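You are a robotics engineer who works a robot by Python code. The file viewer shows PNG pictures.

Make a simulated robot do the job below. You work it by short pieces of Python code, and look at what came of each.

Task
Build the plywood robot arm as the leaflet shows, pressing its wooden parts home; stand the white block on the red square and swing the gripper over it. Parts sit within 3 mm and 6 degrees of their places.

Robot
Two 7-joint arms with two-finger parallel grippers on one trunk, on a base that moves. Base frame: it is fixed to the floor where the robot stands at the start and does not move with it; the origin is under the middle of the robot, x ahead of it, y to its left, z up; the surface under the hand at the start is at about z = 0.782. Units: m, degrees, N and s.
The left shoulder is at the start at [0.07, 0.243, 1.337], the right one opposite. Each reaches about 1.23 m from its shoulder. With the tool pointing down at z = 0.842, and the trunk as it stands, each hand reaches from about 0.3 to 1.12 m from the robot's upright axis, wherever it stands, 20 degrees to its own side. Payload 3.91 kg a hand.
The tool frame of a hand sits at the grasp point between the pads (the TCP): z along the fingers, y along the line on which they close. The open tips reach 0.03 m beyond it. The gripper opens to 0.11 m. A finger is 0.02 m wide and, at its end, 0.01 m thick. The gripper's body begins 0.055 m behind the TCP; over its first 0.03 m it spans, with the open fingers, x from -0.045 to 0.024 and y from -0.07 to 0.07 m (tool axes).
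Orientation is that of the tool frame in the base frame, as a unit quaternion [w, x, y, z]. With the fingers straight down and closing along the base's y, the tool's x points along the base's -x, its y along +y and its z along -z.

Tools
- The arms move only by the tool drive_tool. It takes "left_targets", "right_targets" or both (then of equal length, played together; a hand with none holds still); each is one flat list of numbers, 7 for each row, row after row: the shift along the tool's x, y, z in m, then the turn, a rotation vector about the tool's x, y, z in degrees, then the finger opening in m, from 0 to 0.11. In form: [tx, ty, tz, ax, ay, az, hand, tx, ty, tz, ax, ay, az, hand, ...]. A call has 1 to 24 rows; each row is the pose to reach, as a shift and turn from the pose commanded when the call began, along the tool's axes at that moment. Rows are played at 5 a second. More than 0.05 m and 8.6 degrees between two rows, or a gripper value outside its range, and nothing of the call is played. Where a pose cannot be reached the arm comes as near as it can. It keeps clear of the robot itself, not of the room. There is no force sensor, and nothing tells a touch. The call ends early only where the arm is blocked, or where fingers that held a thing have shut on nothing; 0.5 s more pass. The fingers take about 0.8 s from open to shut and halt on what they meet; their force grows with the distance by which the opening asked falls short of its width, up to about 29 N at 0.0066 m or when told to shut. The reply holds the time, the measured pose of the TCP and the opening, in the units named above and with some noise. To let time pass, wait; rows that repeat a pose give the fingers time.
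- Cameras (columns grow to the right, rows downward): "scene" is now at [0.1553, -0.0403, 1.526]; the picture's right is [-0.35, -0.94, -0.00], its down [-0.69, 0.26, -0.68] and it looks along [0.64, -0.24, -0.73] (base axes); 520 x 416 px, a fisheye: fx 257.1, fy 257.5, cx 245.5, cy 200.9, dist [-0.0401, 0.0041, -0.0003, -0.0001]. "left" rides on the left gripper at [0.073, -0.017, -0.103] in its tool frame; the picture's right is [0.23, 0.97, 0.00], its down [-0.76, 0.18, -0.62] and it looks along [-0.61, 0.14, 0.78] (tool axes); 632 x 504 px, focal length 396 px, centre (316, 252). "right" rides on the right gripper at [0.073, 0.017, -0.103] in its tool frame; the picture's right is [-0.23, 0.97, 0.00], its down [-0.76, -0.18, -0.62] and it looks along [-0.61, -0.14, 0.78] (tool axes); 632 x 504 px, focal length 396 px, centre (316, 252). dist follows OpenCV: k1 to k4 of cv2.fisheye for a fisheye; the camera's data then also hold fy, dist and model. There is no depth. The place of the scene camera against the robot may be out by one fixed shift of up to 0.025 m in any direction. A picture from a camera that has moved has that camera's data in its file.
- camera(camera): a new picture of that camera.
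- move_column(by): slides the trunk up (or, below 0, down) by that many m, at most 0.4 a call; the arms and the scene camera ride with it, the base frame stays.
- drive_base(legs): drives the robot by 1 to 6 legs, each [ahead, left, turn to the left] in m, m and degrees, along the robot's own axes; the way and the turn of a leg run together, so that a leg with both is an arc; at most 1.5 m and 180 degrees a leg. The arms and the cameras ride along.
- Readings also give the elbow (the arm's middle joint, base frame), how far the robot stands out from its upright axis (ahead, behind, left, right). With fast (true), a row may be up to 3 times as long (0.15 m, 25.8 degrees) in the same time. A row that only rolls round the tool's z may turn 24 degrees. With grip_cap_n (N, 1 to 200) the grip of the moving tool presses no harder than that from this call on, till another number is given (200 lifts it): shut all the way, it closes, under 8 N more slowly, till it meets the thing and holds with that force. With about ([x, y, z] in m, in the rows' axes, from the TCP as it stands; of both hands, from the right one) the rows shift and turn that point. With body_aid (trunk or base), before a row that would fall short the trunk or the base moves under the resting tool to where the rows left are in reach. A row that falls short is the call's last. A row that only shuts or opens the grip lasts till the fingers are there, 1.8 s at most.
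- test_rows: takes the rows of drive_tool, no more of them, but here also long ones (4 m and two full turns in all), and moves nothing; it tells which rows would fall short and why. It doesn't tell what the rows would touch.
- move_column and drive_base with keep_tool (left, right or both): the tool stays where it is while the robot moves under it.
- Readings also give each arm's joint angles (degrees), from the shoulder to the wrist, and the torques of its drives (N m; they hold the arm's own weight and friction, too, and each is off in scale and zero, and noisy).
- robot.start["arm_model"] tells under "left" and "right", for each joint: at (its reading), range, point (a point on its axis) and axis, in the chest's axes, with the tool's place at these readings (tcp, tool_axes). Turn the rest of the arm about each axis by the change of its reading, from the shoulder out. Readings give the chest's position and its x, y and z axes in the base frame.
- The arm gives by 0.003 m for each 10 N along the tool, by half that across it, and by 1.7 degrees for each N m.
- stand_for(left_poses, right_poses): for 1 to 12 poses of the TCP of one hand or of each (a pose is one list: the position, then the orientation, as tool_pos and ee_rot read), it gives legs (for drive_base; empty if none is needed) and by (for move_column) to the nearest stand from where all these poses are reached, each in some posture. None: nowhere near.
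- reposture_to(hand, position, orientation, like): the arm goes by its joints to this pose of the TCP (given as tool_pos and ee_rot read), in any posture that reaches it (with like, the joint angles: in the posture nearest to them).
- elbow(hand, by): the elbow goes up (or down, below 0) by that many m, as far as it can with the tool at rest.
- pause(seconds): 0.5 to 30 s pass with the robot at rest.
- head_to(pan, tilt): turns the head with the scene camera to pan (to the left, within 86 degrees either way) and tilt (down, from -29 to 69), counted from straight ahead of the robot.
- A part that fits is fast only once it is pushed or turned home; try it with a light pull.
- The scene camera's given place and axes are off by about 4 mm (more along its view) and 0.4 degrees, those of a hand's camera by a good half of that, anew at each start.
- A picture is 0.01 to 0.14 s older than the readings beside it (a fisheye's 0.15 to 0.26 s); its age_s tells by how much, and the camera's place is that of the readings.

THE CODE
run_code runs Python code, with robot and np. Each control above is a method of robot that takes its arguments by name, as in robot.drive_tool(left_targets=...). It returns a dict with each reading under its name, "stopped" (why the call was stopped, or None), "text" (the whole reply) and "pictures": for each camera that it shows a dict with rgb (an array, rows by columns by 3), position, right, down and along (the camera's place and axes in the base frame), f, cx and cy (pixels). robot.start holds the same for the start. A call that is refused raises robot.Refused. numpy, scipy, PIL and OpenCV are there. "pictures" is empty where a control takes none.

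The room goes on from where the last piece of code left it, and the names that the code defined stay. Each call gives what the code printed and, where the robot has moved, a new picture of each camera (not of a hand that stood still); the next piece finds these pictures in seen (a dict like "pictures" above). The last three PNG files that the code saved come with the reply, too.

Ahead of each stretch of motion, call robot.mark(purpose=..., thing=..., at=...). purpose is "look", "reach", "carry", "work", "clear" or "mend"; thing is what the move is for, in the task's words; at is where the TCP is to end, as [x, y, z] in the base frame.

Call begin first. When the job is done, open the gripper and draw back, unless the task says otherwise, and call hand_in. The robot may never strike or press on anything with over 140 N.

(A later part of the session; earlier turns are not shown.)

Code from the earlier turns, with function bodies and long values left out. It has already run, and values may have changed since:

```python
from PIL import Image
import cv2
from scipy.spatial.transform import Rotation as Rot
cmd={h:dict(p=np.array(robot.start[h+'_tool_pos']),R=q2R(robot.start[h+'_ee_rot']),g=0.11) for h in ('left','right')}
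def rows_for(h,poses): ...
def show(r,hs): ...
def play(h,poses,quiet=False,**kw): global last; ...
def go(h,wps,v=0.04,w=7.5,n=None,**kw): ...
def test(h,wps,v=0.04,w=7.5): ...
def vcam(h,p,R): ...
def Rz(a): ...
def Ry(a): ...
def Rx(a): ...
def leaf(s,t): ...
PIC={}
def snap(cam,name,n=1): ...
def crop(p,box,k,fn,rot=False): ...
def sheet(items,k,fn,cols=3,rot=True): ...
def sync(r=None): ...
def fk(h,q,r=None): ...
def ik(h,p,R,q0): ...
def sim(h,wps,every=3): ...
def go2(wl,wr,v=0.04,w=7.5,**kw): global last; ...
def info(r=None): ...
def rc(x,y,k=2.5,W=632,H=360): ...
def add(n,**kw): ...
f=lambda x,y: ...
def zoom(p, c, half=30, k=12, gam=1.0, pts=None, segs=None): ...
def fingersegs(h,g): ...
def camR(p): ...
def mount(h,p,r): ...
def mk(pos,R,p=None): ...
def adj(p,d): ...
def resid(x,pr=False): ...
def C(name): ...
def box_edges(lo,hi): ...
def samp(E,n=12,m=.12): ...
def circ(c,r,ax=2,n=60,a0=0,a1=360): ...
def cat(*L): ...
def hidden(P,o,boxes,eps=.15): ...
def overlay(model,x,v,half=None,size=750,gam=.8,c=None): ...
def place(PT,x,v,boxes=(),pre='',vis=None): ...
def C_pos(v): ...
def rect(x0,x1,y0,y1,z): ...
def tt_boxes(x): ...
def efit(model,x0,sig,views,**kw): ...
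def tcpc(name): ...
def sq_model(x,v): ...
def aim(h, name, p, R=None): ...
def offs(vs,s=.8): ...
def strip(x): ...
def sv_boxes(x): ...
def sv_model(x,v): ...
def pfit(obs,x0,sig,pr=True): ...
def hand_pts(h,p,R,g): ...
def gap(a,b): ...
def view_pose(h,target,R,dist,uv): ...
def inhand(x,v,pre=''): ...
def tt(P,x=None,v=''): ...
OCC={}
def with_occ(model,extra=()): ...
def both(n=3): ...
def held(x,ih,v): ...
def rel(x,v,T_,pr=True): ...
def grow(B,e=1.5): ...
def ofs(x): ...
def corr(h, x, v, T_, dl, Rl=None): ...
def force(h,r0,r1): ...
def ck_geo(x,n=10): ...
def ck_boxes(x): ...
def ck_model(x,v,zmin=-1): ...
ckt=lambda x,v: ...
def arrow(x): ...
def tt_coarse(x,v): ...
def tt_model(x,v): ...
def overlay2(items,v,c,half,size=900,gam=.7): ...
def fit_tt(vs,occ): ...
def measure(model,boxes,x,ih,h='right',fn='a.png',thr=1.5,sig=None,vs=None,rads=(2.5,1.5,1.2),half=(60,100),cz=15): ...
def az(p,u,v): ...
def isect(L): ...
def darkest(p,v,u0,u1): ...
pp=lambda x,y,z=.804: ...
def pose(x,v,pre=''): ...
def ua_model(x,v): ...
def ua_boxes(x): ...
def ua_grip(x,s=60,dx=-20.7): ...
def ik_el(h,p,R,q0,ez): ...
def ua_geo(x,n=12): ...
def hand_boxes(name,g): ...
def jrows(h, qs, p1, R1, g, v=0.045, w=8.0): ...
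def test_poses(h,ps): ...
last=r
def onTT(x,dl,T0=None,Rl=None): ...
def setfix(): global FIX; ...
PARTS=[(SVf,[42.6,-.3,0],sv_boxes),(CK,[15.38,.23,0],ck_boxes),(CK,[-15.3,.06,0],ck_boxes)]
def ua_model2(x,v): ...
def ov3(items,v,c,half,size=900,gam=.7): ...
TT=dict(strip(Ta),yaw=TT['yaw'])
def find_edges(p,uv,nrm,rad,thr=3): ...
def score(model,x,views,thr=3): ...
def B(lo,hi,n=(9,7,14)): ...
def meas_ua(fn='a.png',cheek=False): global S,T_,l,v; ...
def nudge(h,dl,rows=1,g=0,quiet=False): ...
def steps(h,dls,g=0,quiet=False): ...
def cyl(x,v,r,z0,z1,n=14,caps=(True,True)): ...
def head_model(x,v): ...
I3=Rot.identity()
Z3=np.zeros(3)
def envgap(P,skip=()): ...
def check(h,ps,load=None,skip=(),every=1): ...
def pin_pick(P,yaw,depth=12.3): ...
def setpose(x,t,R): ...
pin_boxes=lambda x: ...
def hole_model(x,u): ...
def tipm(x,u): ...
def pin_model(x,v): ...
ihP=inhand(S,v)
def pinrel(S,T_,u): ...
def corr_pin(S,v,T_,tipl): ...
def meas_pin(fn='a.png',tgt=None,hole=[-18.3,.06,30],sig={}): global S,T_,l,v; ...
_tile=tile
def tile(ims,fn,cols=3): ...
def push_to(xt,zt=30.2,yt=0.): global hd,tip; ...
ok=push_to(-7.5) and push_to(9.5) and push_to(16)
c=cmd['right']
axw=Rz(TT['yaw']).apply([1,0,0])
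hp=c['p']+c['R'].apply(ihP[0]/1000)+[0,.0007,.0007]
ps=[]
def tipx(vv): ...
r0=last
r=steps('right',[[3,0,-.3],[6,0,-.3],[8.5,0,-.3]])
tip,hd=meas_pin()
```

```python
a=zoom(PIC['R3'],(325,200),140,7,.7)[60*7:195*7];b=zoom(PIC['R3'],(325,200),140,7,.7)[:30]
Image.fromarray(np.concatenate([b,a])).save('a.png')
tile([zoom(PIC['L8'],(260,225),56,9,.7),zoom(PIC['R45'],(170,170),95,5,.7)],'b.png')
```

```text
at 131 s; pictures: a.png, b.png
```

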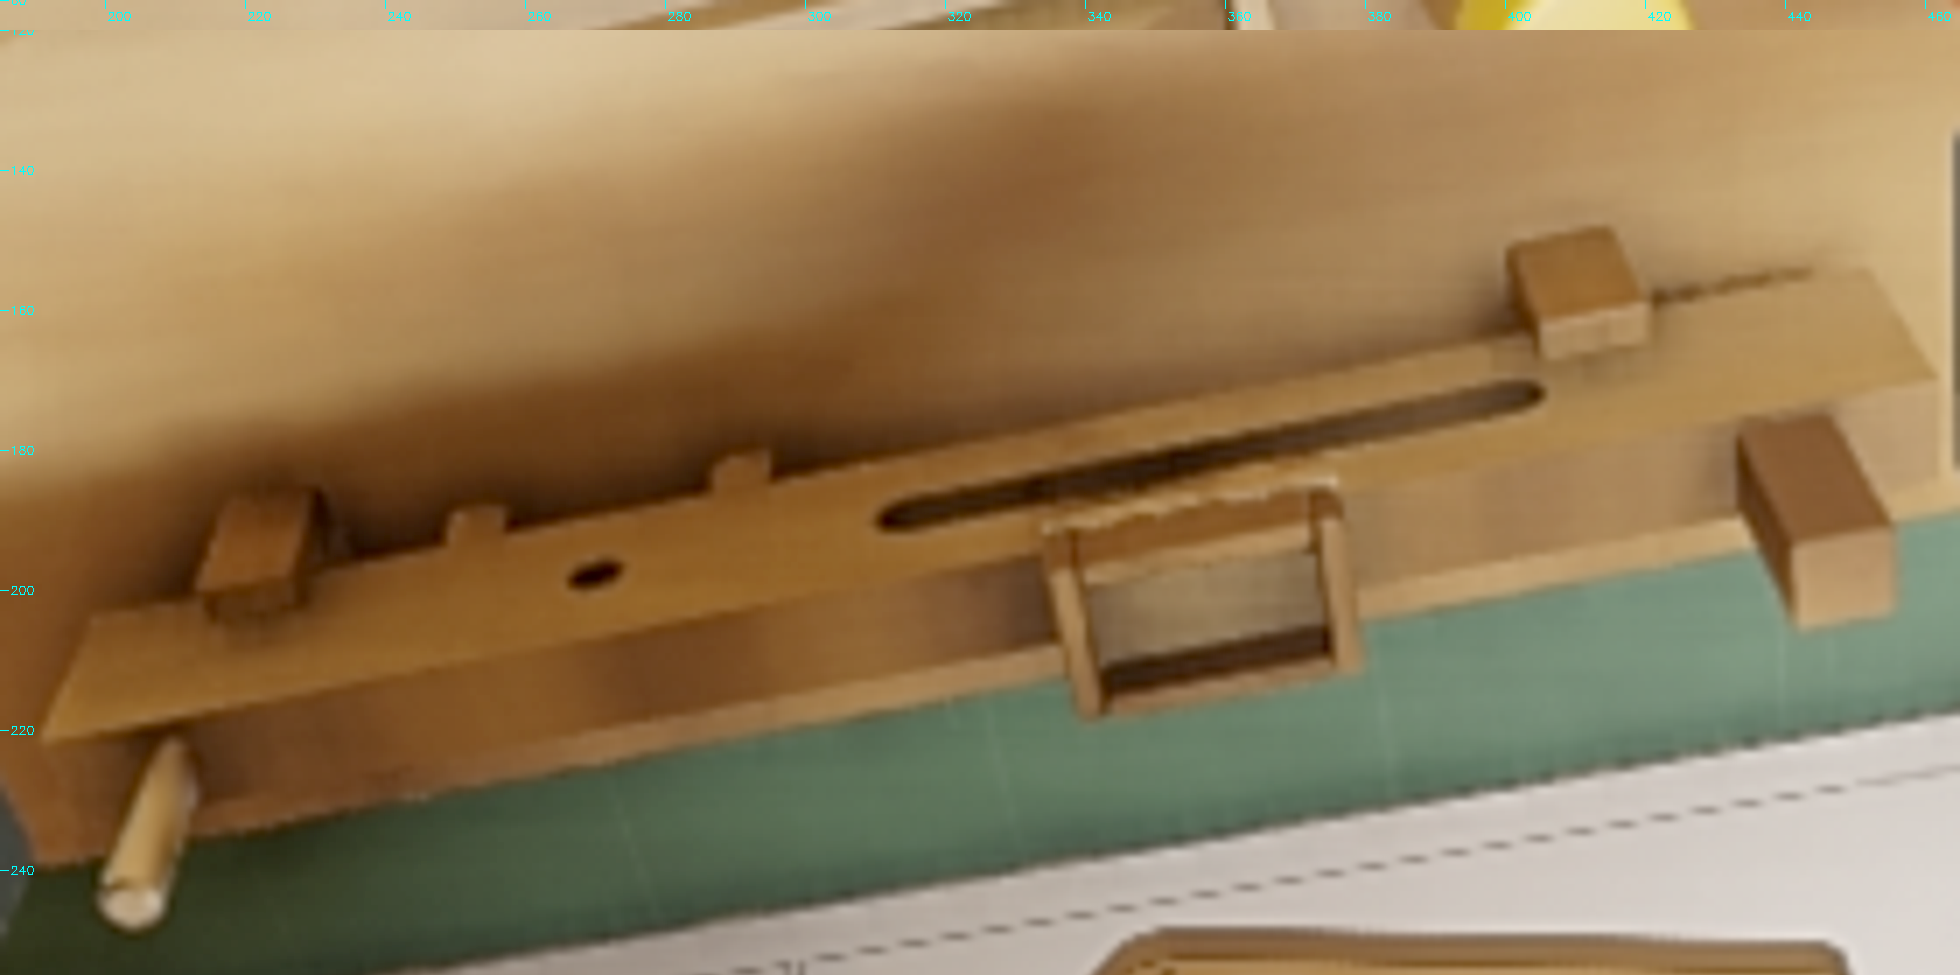

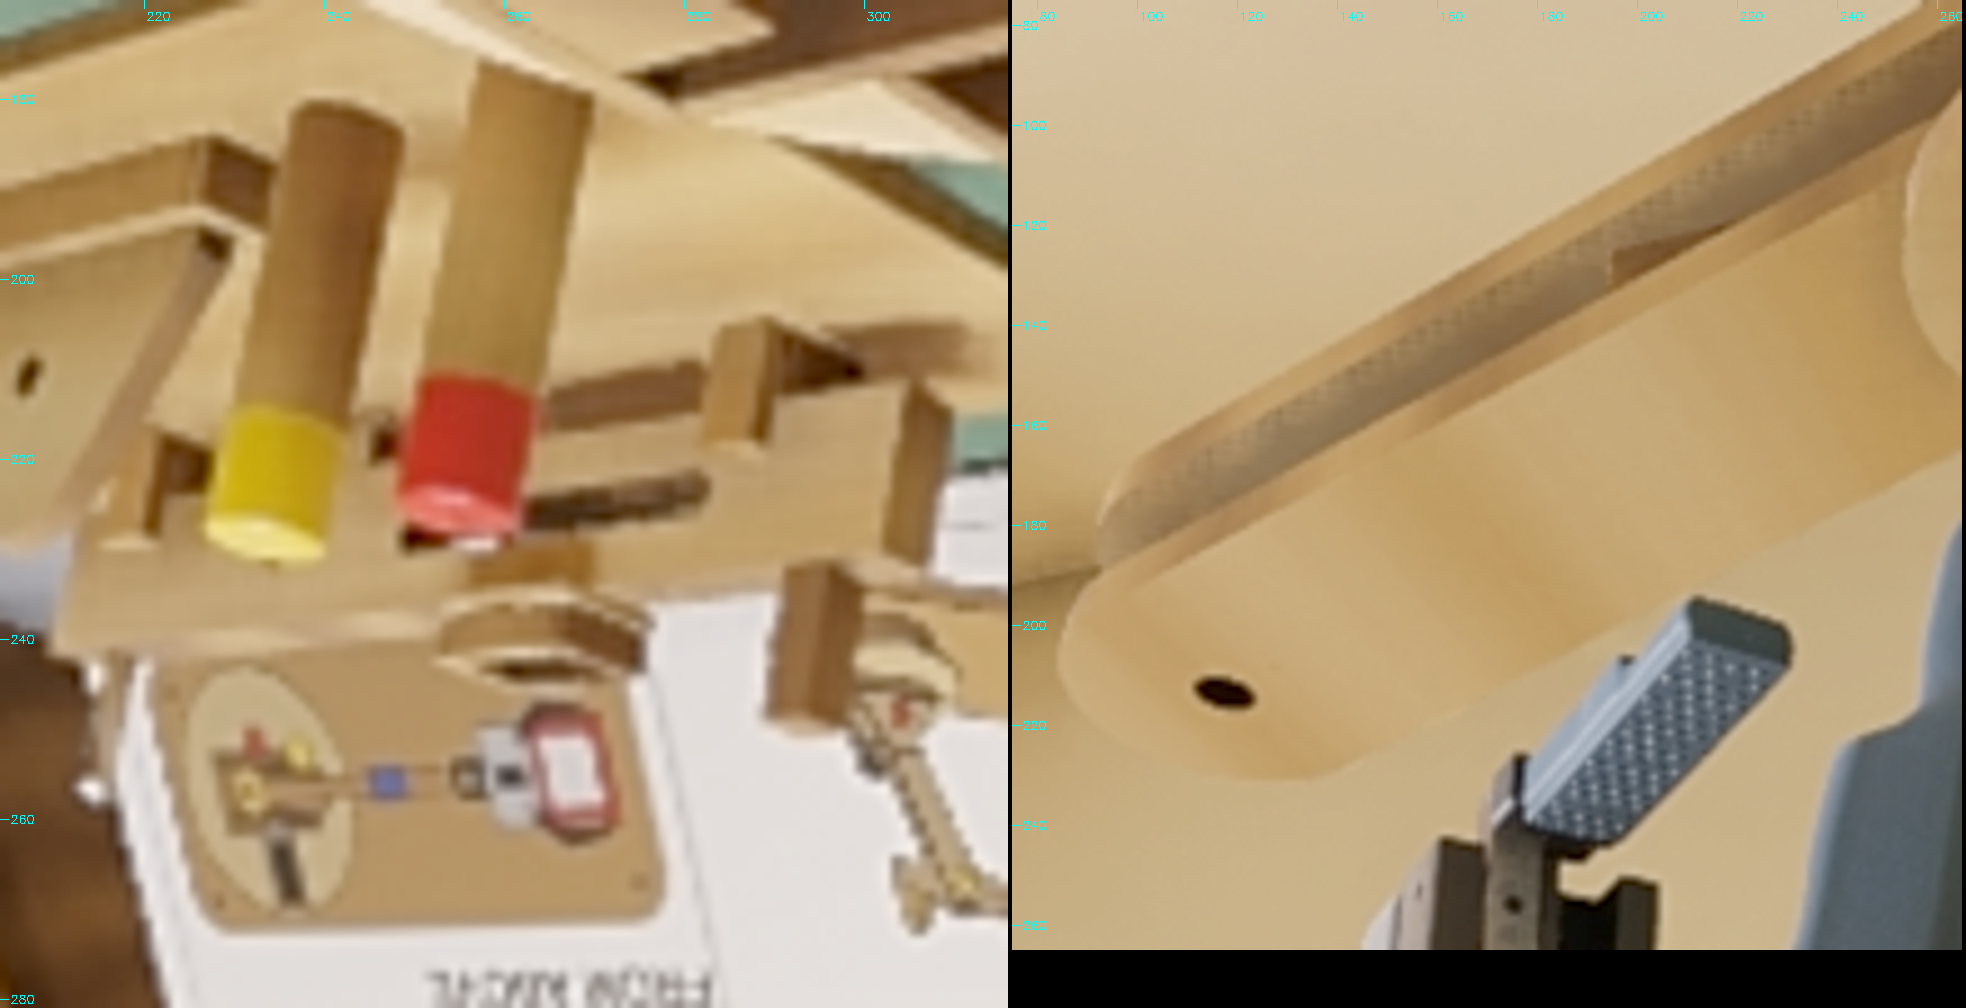

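```python
f3=lambda X,Y:(185+X/7,120+(Y-30)/7);f8=lambda X,Y:(204+X/9,169+Y/9)
ob=[('R3',P,f3(*q)) for P,q in [('-t,y1,zb',(1867,266)),('-t,y1,zt',(1936,378)),('t,y1,zt',(1942,480)),('-t,y0,zb',(92,619)),('-t,y0,zt',(40,746)),('-t,0,0',(596,574)),('-t,la,zl',(712,459)),('-t,la+lw,zl',(769,449)),('-t,-lb,zl',(506,504)),('-t,-lb-lw,zl',(451,513)),
 ('-pw,py-pw,pz',(1790,545)),('-pw,py+pw,pz',(1893,523)),('pw,py+pw,pz',(1897,611)),('pw,py-pw,pz',(1796,631)),('-pw,py-pw,zt',(1735,428)),('-pw,py+pw,zt',(1829,412)),('kw,ky-kl,kz',(1079,721)),('kw,ky+kl,kz',(1363,668)),('-kw,ky+kl,kz',(1343,513)),('-kw,ky-kl,kz',(1045,570)),('0,sy,sz',(133,905))]]
ob+=[('L8',P,f8(*q)) for P,q in [('-t,y1,zb',(908,382)),('t,y1,zb',(950,405)),('-t,y1,zt',(884,566)),('-pw,py+pw,pz',(805,718)),('-pw,py-pw,pz',(763,722)),('-t,y0,zt',(52,645)),('0,sy,sz',(95,795))]]
ob+=[('R18','0,sy,sz',(579,185)),('R13','-t,0,0',(507.5,223.5)),('R12','-t,0,0',(485,186.5))]
FA=dict(x=862,y=-318,z=810,yaw=-1.4,t=5,y0=-60,y1=150,zb=-12,zt=12,la=14,lb=14,lw=6,zl=-19,pw=5,py=138,pz=34,kw=9,ky=70,kl=15,kz=24,sy=-46,sz=36)
fd={k:(1 if k in('t','pw','lw') else 5) for k in FA}
FA=pfit(ob,FA,dict(fd,**offs(['R3','L8','R18','R13','R12'],1.5)))
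def fa_boxes(x):
    g=lambda s:eval(s,{},x)
    return [g('[-t,y0,zb],[t,y1,zt]'),g('[-t,la,zl],[t,la+lw,zb+1]'),g('[-t,-lb-lw,zl],[t,-lb,zb+1]'),g('[-pw,py-pw,zt-1],[pw,py+pw,pz]'),
            g('[-kw,ky-kl,zt],[-ki,ky+kl,kz]'),g('[ki,ky-kl,zt],[kw,ky+kl,kz]'),g('[-kw,ky-kl,zt],[kw,ky-kj,kz]'),g('[-kw,ky+kj,zt],[kw,ky+kl,kz]'),g('[-kw,ky-kl,zt],[kw,ky+kl,kf]'),g('[-sr*.7,sy-sr*.7,zt],[sr*.7,sy+sr*.7,sz]')]
def fa_model(x,v):
    g=lambda s:eval(s,{},x);Bx=fa_boxes(x);E0=box_edges(*Bx[0]);t,R=pose(x,v);o=R.inv().apply(C_pos(v)*1000-t)
    L=[samp(E0[4:8],40,.02),samp(E0[:4]+E0[8:],7),samp(box_edges(*Bx[1])+box_edges(*Bx[2]),3,.3),samp(box_edges(*Bx[3]),7,.2),samp(box_edges(*g('[-kw,ky-kl,zt],[kw,ky+kl,kz]')),7,.2),samp(box_edges(*g('[-ki,ky-kj,kf],[ki,ky+kj,kz]'))[:8],7,.2),circ([np.sign(o[0])*x['t'],0,0],x['rh'],0,14)]
    xs=setpose(x,t+R.apply([0,x['sy'],0]),R);(P,T),vv=cyl(xs,v,x['sr'],x['zt'],x['sz'],10,(False,True))
    PT=cat(*L);return place(cat(PT,(P+[0,x['sy'],0],T)),x,v,Bx,vis=np.r_[np.ones(len(PT[0]),bool),vv])
FA.update(ki=FA['kw']-2.6,kj=FA['kl']-2.8,kf=FA['zt']+2,sr=2.5,rh=3)
vs=['R3','L8','R18','R13','R12','R39'];OCC['L8']=[(Z3,I3,[([768,-213,780],[789,-156,852])])]
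fd={k:(.5 if k in('t','pw','lw','sr','rh') else 1.5) for k in strip(FA)}
FA=efit(with_occ(fa_model),FA,offs(['R39'],2),['R39'],rads=(8,5,3))
FA=efit(with_occ(fa_model),FA,dict(fd,ry=1,**offs(vs,1.2)),vs,rads=(3,2,1.5),thr=2);print(score(with_occ(fa_model),FA,vs))
m_=with_occ(fa_model)
_tile([ov3([(m_,FA)],'R3',(260,205),80,640),ov3([(m_,FA)],'R3',(390,190),80,640),ov3([(m_,FA)],'R13',(550,100),80,640),ov3([(m_,FA)],'R18',(540,120),80,640),ov3([(m_,FA)],'R39',(80,170),80,640),ov3([(m_,FA)],'L8',(260,225),53,640)],'a.png')
```

```text
x=860.93(1.00) y=-313.13(1.22) z=812.61(1.53) yaw=-1.20(0.10) t=5.62(0.22) y0=-61.69(0.58) y1=140.91(0.83) zb=-12.42(0.83) zt=14.12(0.81) la=12.48(0.54) lb=12.59(0.55) lw=6.60(0.38) zl=-20.90(0.84) pw=4.75(0.11) py=125.39(0.77) pz=37.32(0.84) kw=9.30(0.21) ky=65.29(0.55) kl=14.96(0.19) kz=23.71(0.84) sy=-47.33(0.64) sz=39.43(0.92) oxR3=-1.54(0.83) oyR3=-0.25(0.99) ozR3=-0.92(1.06) oxL8=2.15(1.03) oyL8=0.66(1.27) ozL8=1.35(1.09) oxR18=0.11(0.91) oyR18=0.14(1.05) ozR18=-0.04(1.23) oxR13=-0.69(0.83) oyR13=-0.47(1.09) ozR13=0.11(1.22) oxR12=-0.12(0.83) oyR12=0.35(1.02) ozR12=-0.27(1.29)
 res [-0.1  0.2  0.5  0.5 -0.5 -0.2  0.3 -0.1 -0.1  0.1 -0.3 -0.   0.2  0.2 -0.1  0.1 -0.1 -0.3  0.  -0.   0.4 -0.1  0.3  0.3 -0.3 -0.1 -0.2 -0.3 -0.1  0.1  0.1
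 -0.3 -0.1 -0.   0.1  0.  -0.1  0.   0.1 -0.   0.  -0.  -0.1 -0.1  0.9  0.3 -0.4 -1.2  0.  -0.  -0.5 -0.  -0.2  1.   0.  -0.  -0.   0.   0.  -0.   0.   0. ]
oxR39=0.12(0.30) oyR39=0.14(0.28) ozR39=-1.09(0.33)
{'R39': (101, 0.36)}
x=861.18(0.55) y=-313.31(0.58) z=812.98(0.65) yaw=-1.19(0.04) t=5.82(0.04) y0=-61.97(0.31) y1=140.75(0.42) zb=-13.12(0.21) zt=13.11(0.20) la=12.44(0.25) lb=12.36(0.22) lw=6.63(0.19) zl=-21.09(0.39) pw=4.60(0.04) py=125.17(0.39) pz=36.71(0.26) kw=9.37(0.06) ky=65.15(0.24) kl=14.66(0.07) kz=23.45(0.23) sy=-47.90(0.26) sz=38.11(0.29) ki=7.01(0.07) kj=12.41(0.07) kf=16.12(0.26) sr=3.00(0.04) rh=3.21(0.11) ry=-0.15(0.17) oxR3=-1.72(0.52) oyR3=0.18(0.50) ozR3=-0.51(0.61) oxL8=2.21(0.74) oyL8=0.52(0.94) ozL8=1.44(0.57) oxR18=0.18(0.52) oyR18=-0.17(0.56) ozR18=0.20(0.63) oxR13=-0.36(0.50) oyR13=-0.97(0.50) ozR13=-0.46(0.55) oxR12=-0.45(0.50) oyR12=0.24(0.50) ozR12=-0.29(0.61) oxR39=0.31(0.54) oyR39=0.67(0.54) ozR39=-1.00(0.58)
{'R3': (359, 0.15), 'L8': (297, 0.24), 'R18': (110, 0.2), 'R13': (189, 0.2), 'R12': (205, 0.18), 'R39': (102, 0.1)}
[0.9, 0.83, 0.88, 0.76, 0.9, 0.96]
at 131 s; pictures: a.png
```

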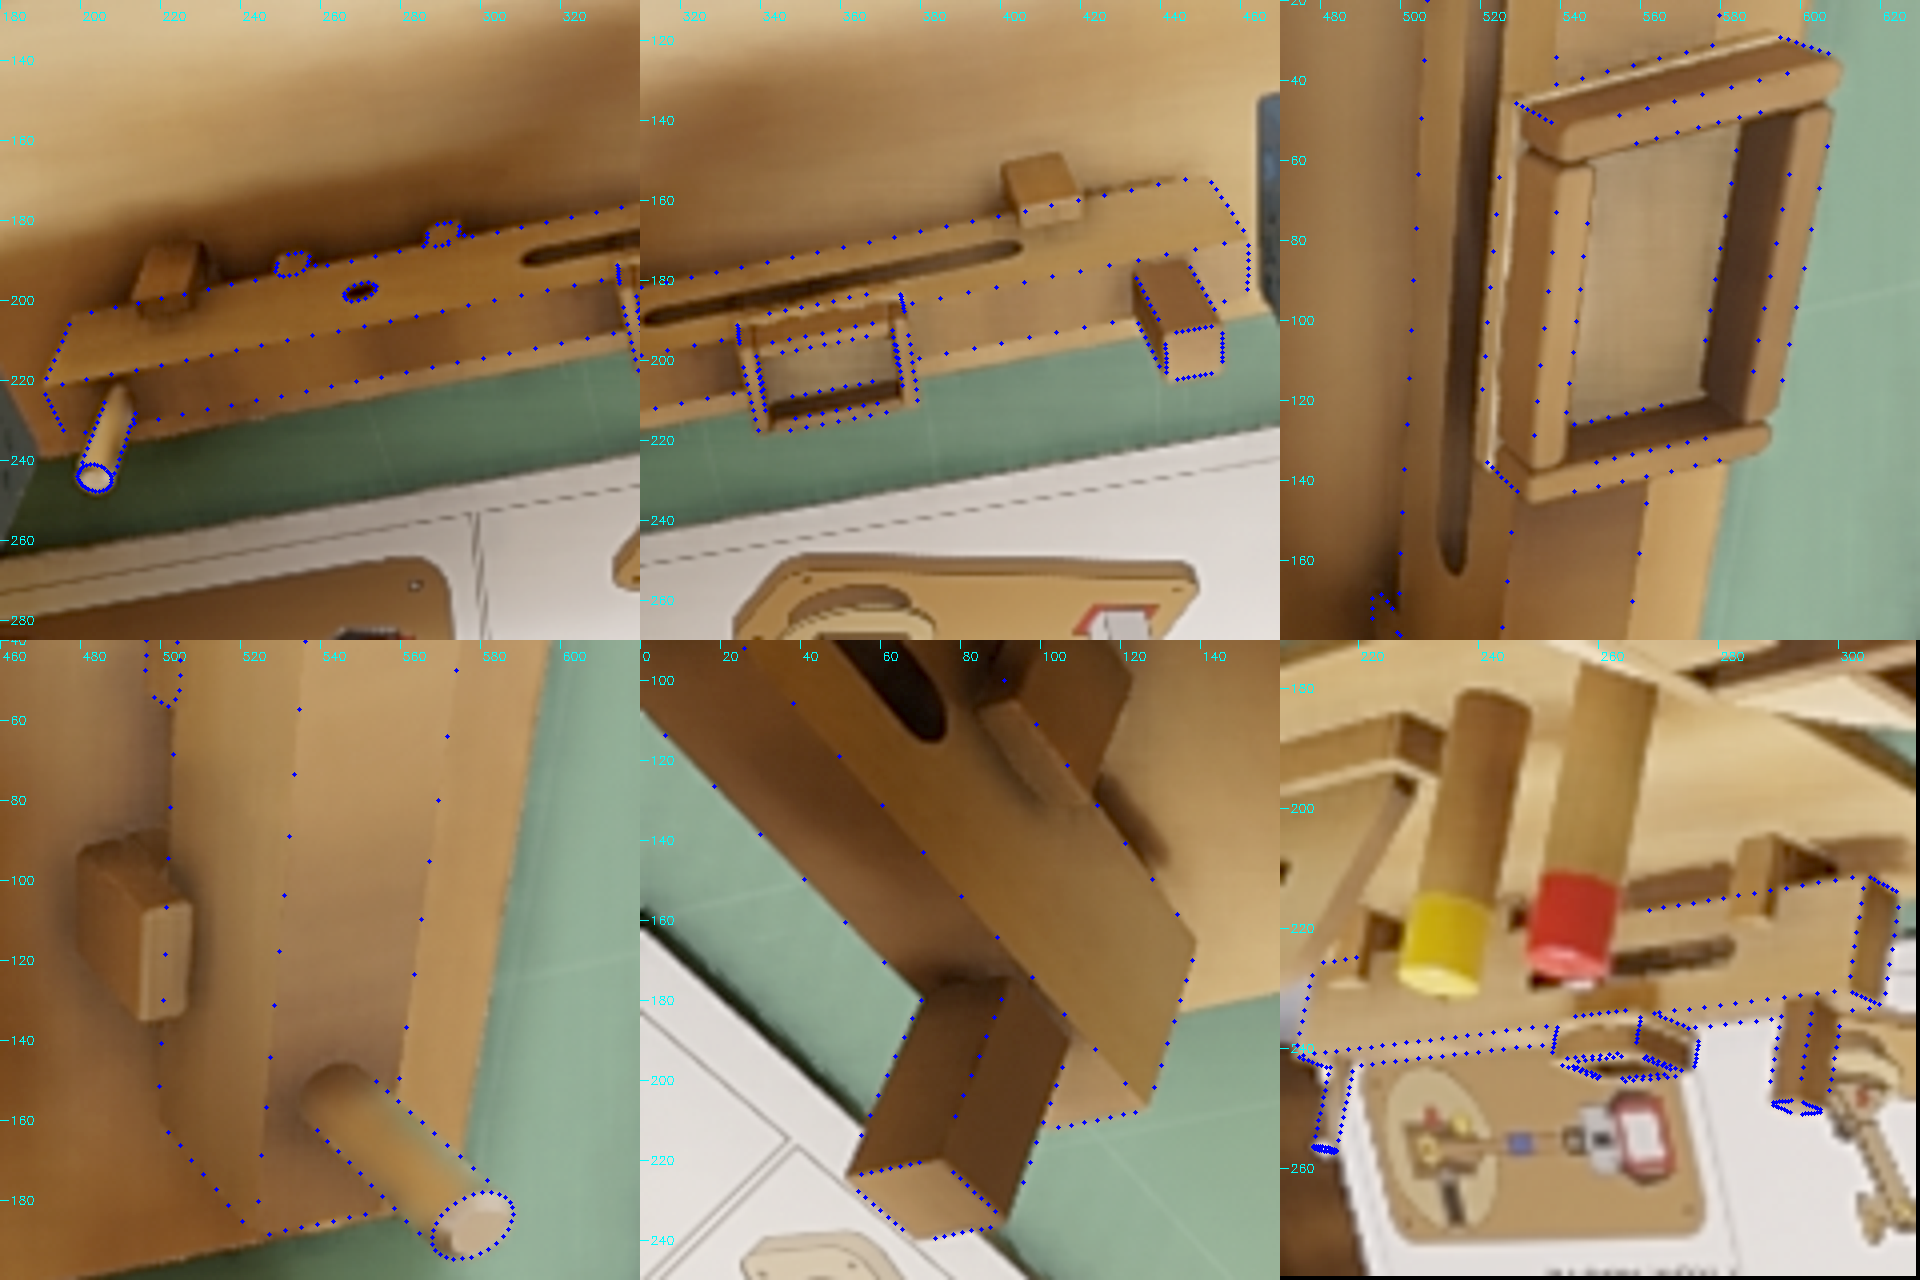

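```python
info()
```

```text
left [49.4, 38.2, -55.6, 68.9, 97.5, -94.0, -104.1] elbow [0.2249, 0.166, 1.2129]
right [57.8, -3.3, -116.6, 75.5, -2.2, -103.8, -35.3] elbow [0.6572, -0.4344, 1.1862]
at 131 s; pictures: none, as the robot has not moved
```

```python
import os
print(strip(TT))
```

```text
{'yaw': np.float64(0.8501804822455329), 'a1': np.float64(65.16333406139717), 'a0': np.float64(46.00152834744227), 'aw': np.float64(9.067808787850517), 'az': np.float64(0.12724811404369826), 'H': np.float64(11.466598106757859), 'L': np.float64(40.37210703005434), 'W': np.float64(22.681309720379748), 'l': np.float64(35.890389626895264), 'w': np.float64(19.26938149473974), 'bw': np.float64(11.768766035131828), 'b0': np.float64(15.132034756665146), 'b1': np.float64(15.441203119690119), 'bh': np.float64(11.491352668637), 'sw': np.float64(10.872645365075982), 'sW': np.float64(14.355515839985879), 'sh': np.float64(11.599214248562687), 'sl': np.float64(61.3390228650768), 'sL': np.float64(64.93039186135557), 'sH': np.float64(35.24578419283962), 'rad': np.float64(68.73347966957196), 'x': np.float64(693.4832013160773), 'y': np.float64(-18.899348231699598), 'z': np.float64(833.5260512662003)}
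at 131 s; pictures: none, as the robot has not moved
```

```python
print([(dl,b.__name__) for x,dl,b in PARTS]);print(len(os.listdir('pics')),sorted(os.listdir('pics'))[:10])
snap('scene','s7',2)
up=lambda a,k:cv2.resize(a,None,fx=k,fy=k,interpolation=cv2.INTER_CUBIC)
tile([up(PIC['leafR']['rgb'],1.5),up(PIC['leafL2']['rgb'],1.5)],'a.png')
tile([up(PIC['s7']['rgb'],2)],'b.png')
tile([PIC['L50']['rgb'],PIC['R50']['rgb']],'c.png')
```

```text
[([42.6, -0.3, 0], 'sv_boxes'), ([15.38, 0.23, 0], 'ck_boxes'), ([-15.3, 0.06, 0], 'ck_boxes'), ([-0.1, -0.1, 0], 'ua_boxes')]
1170 ['000_left.json', '000_left.png', '000_right.json', '000_right.png', '000_scene.json', '000_scene.png', '001_left.json', '001_left.png', '001_right.json', '001_right.png']
at 131 s; pictures: a.png, b.png, c.png
```

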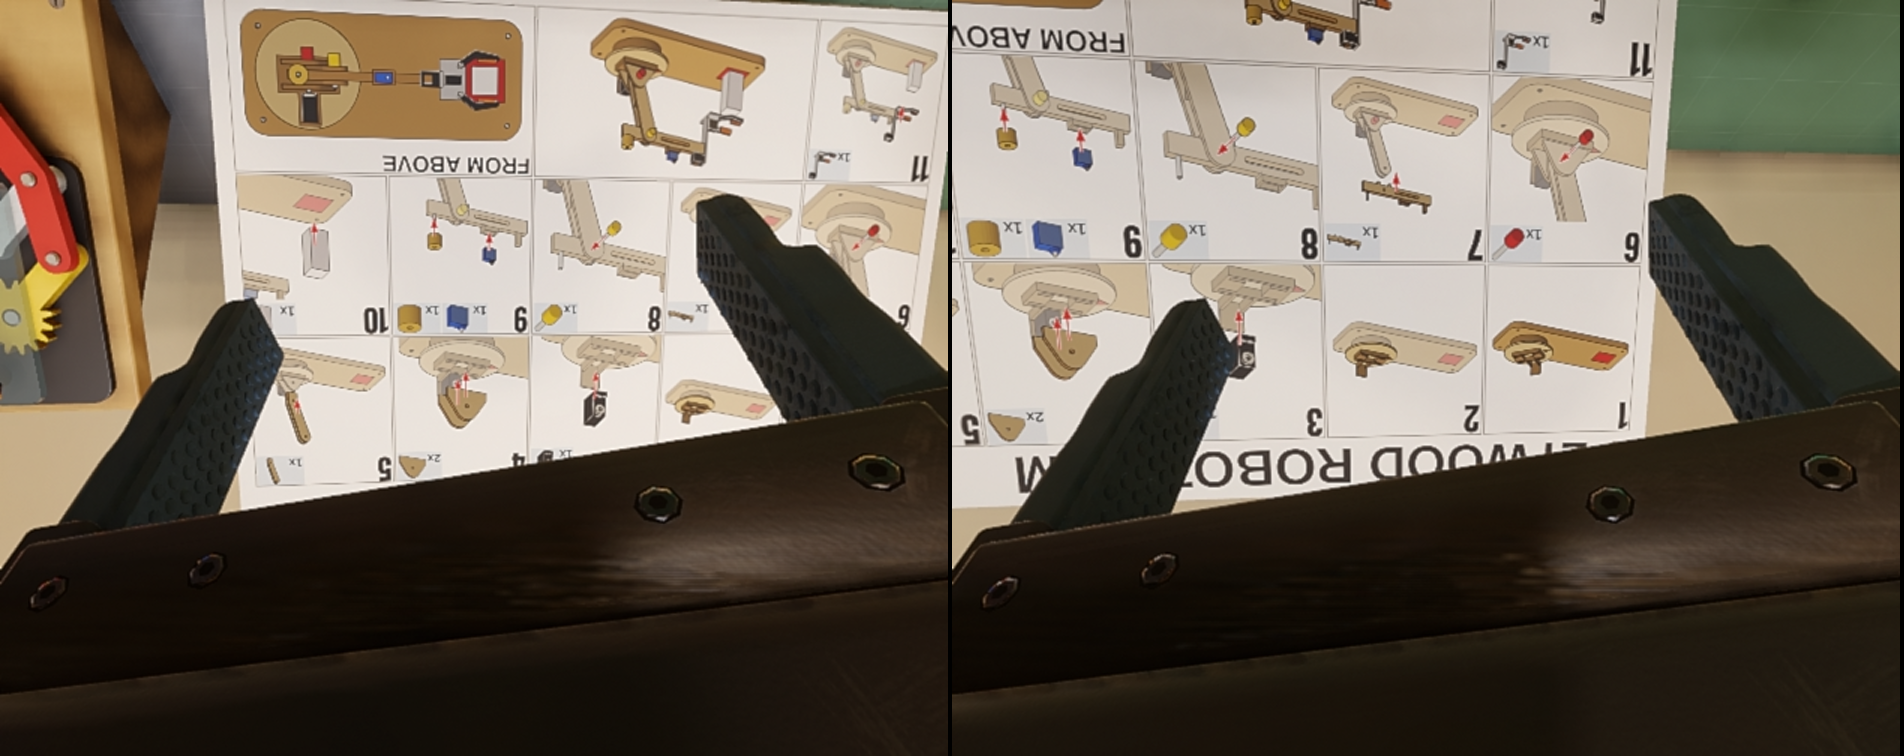

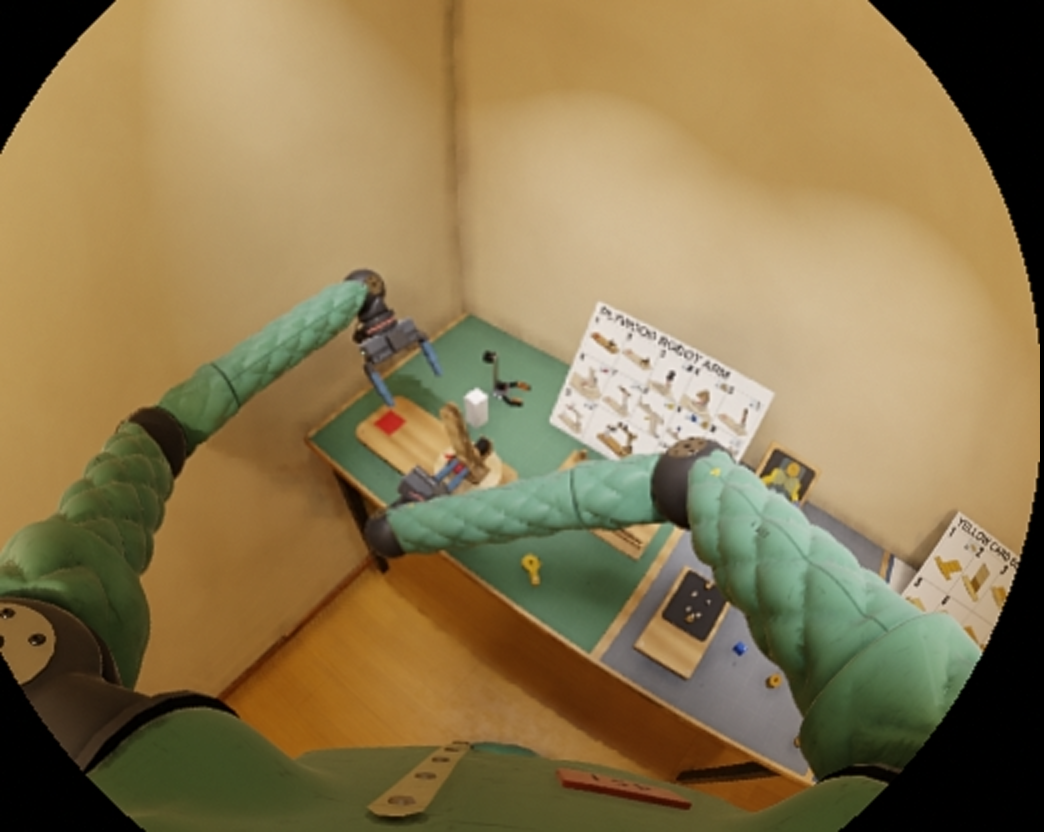

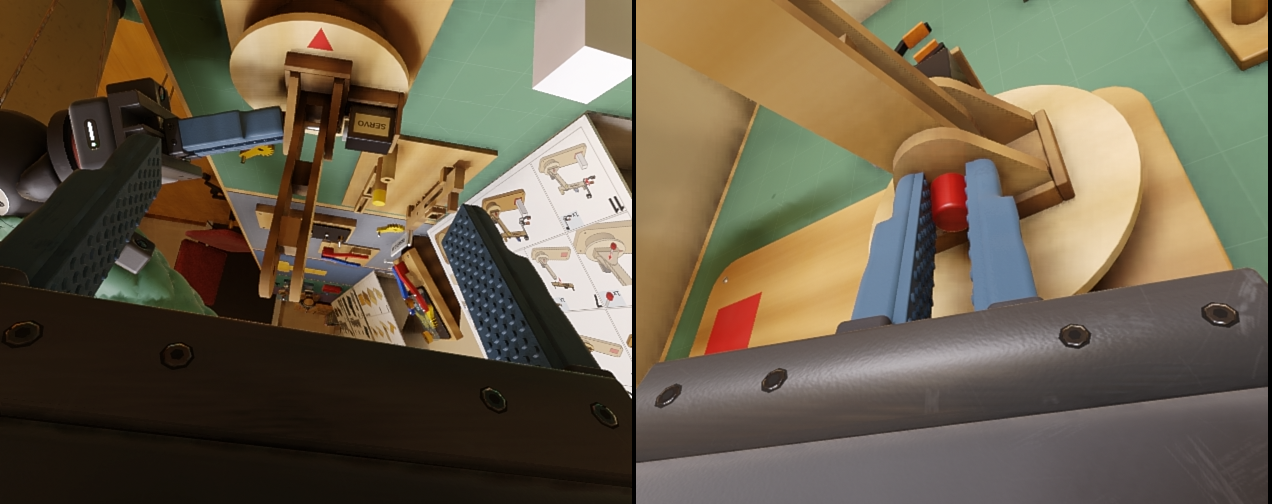

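```python
crop(PIC['leafL2'],(0,30,470,180),4,'a.png',True)
crop(PIC['leafR'],(150,0,632,120),4,'b.png',True)
tile([zoom(PIC['R50'],(315,195),50,9,.8),zoom(PIC['L50'],(300,130),50,9,.7)],'c.png')
```

```text
at 131 s; pictures: a.png, b.png, c.png
```

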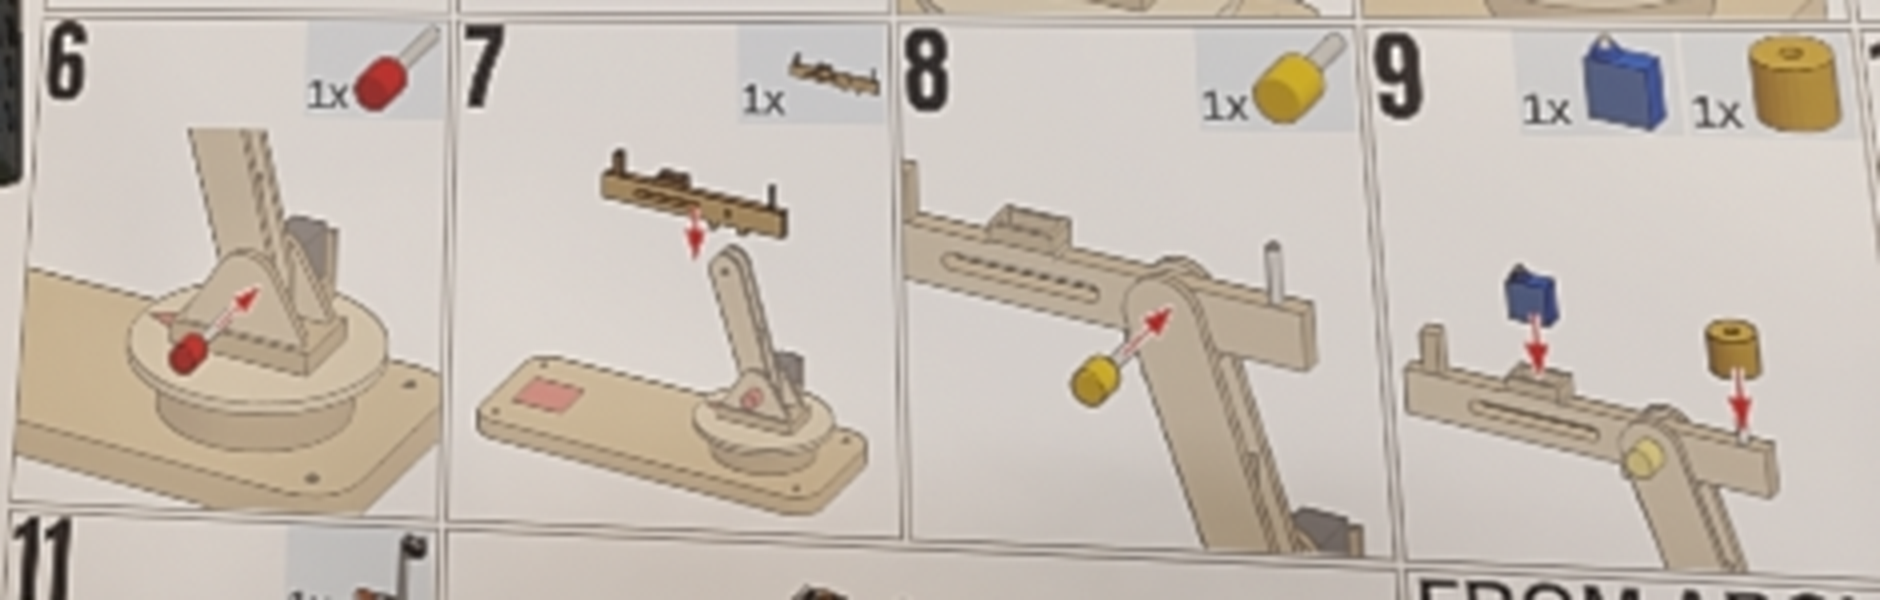

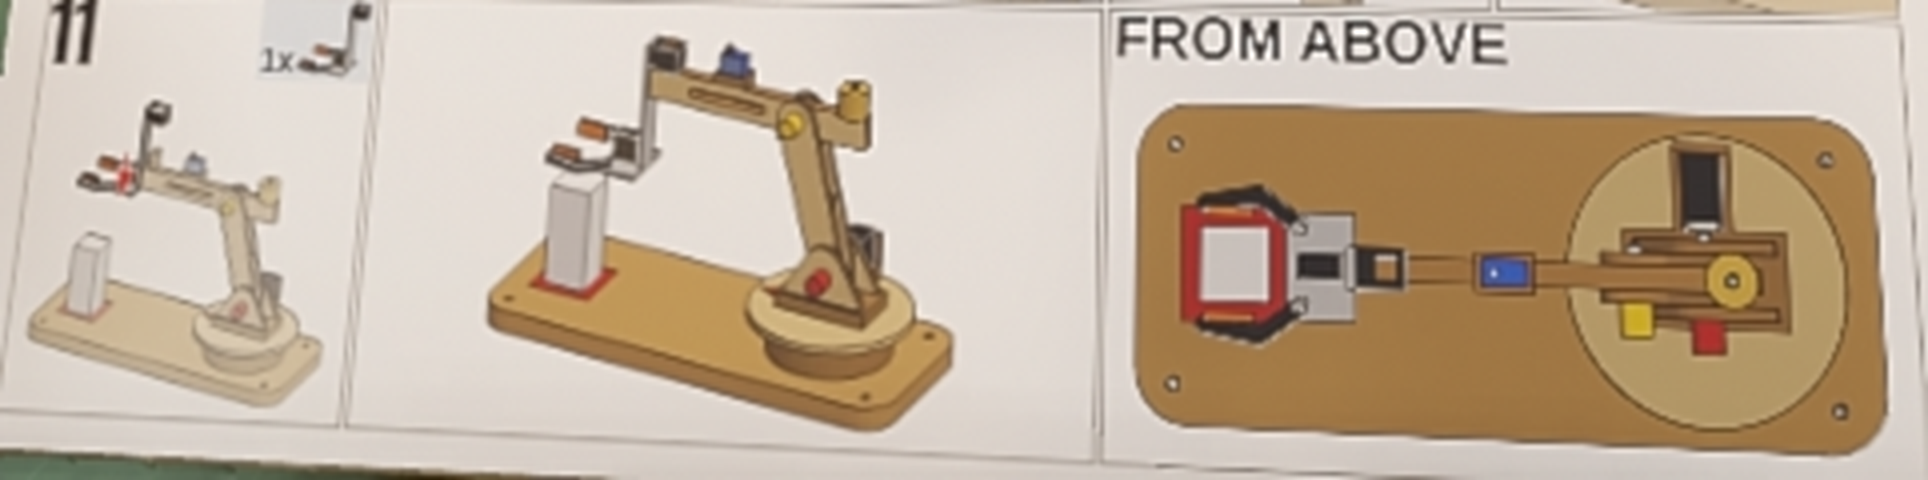

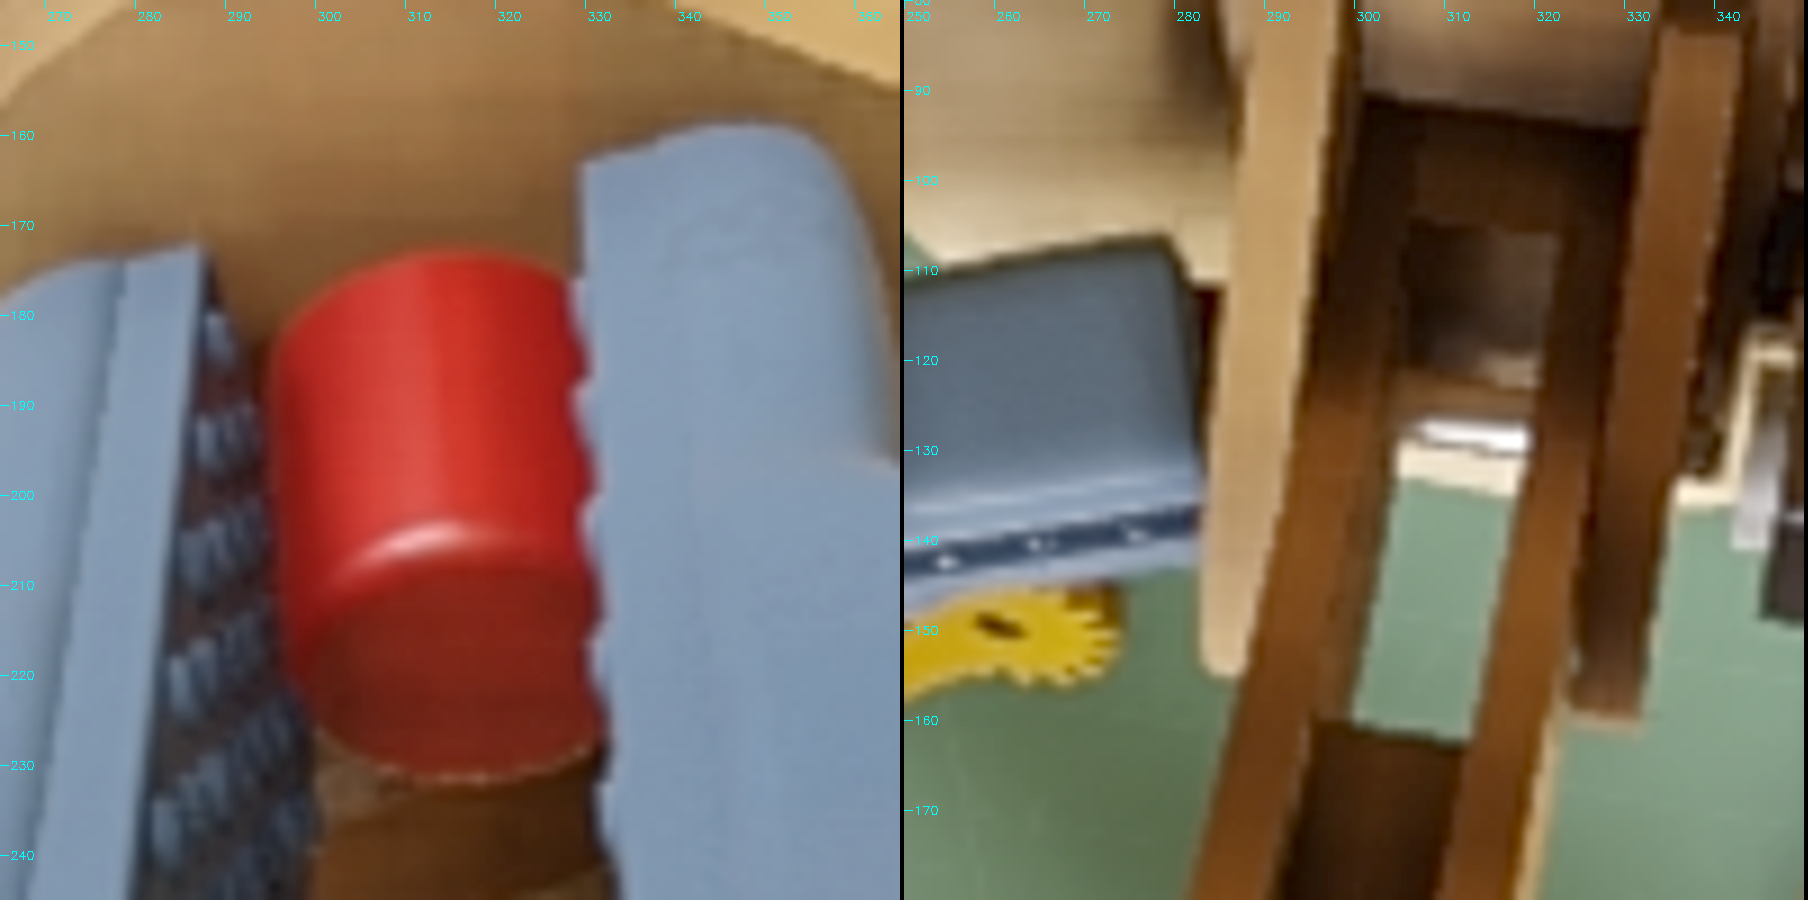

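```python
c=cmd['right'];ex=Rz(TT['yaw']).apply([1,0,0])
p1=c['p']-ex*.004;p2=p1-ex*.035+[0,-.002,.012]
robot.mark(purpose='clear',thing='red pin',at=[float(a) for a in p2])
ps=[(p1,c['R'],0),(p1,c['R'],.028),(p1-ex*.008+[0,0,.001],c['R'],.028),(p1-ex*.024+[0,-.001,.006],c['R'],.028),(p2,c['R'],.028)]
r=play('right',ps)
l,v=both(4);info()
tile([PIC[l]['rgb'],PIC[v]['rgb']],'a.png')
tile([zoom(PIC[l],(295,235),75,8,.6)],'b.png')
```

```text
right t 133.1 pos [ 0.6088 -0.0248  0.8861] err mm [-0.8  0.4  0.4] rot err [-0.    0.18 -0.  ] grip 0.0284 stop None
views L51 R51 tcp by camera [0.7073 0.135  0.9909] [ 0.6075 -0.0249  0.8843]
left [49.3, 38.2, -55.6, 68.8, 97.5, -94.0, -104.1] elbow [0.2249, 0.166, 1.2129]
right [57.7, -4.2, -116.9, 78.3, -1.8, -107.5, -35.3] elbow [0.6506, -0.4277, 1.1866]
at 133 s; pictures: scene, right, a.png, b.png
```

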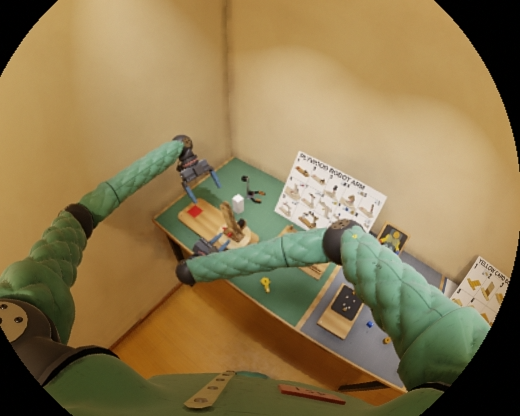

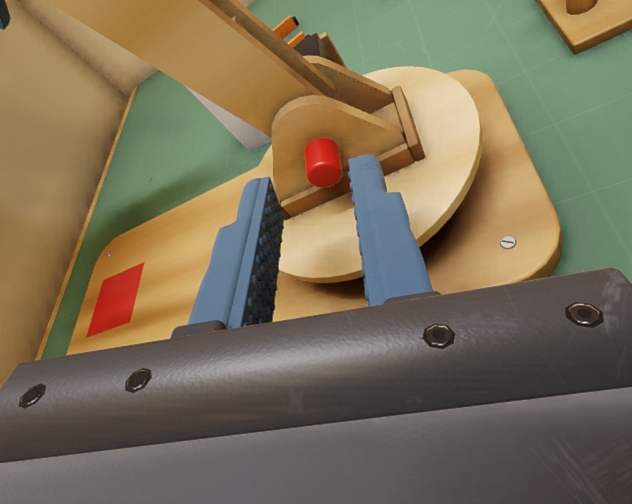

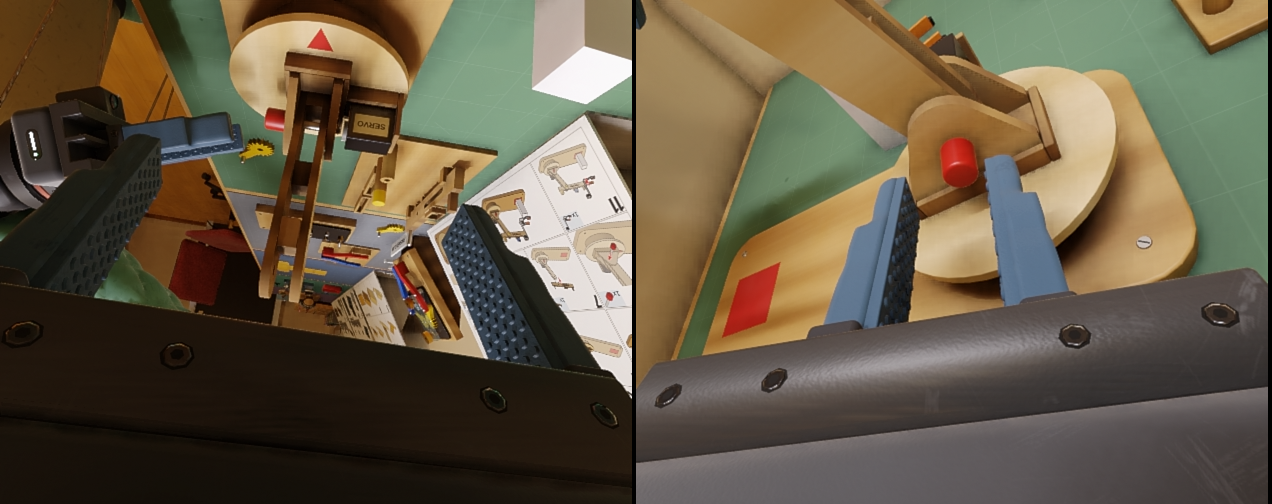

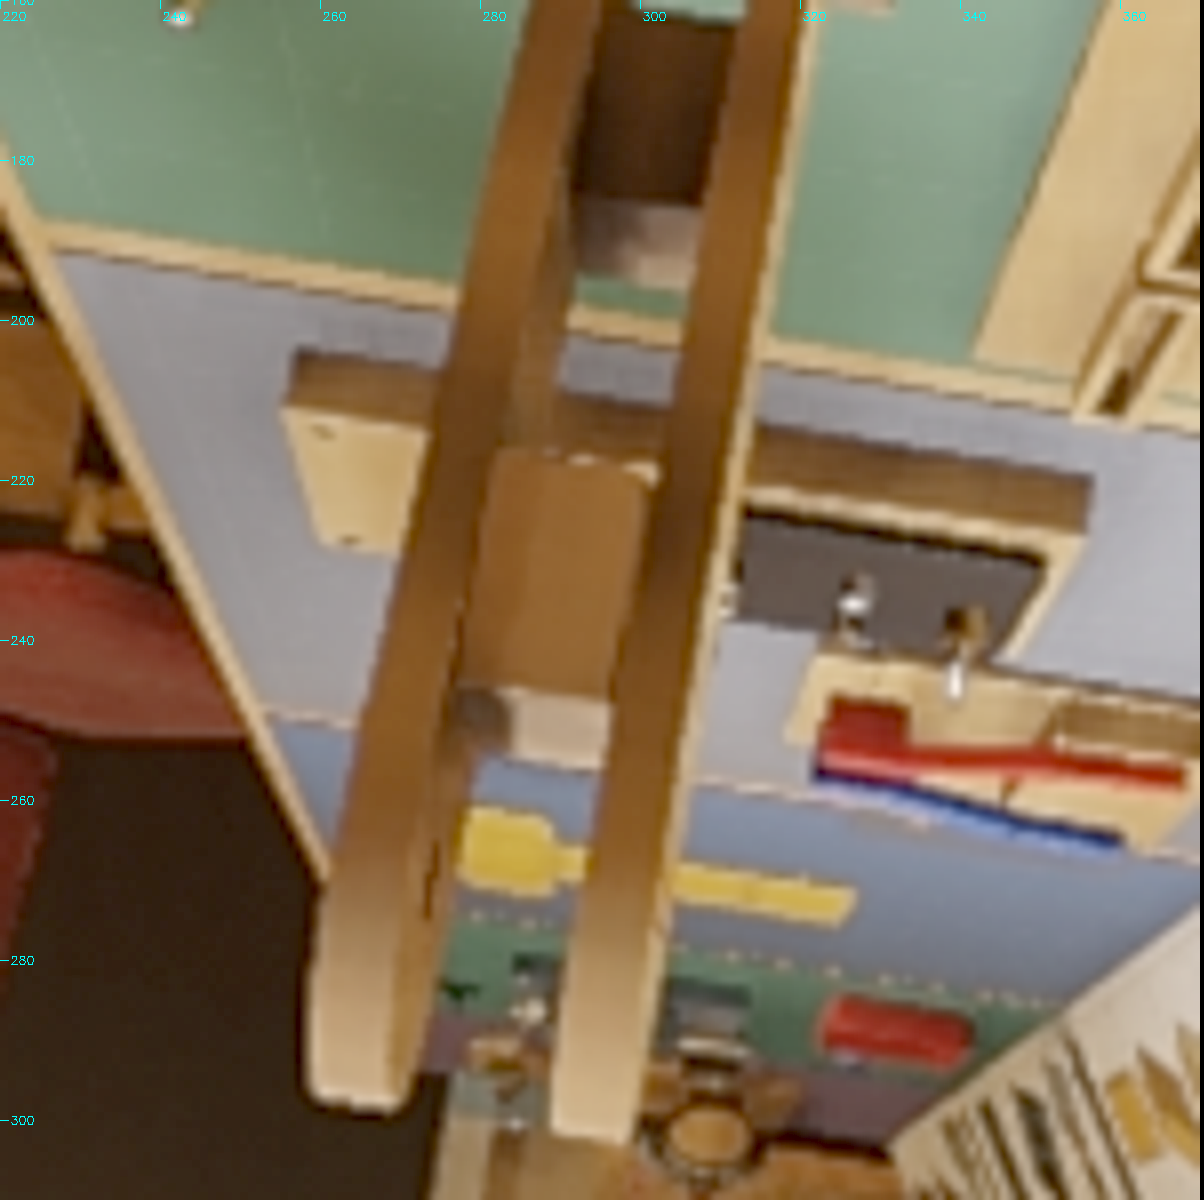

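```python
tile([PIC[k]['rgb'] for k in ('L8','R3','R12','L26','R28','L29')],'a.png')
```

```text
at 133 s; pictures: a.png
```

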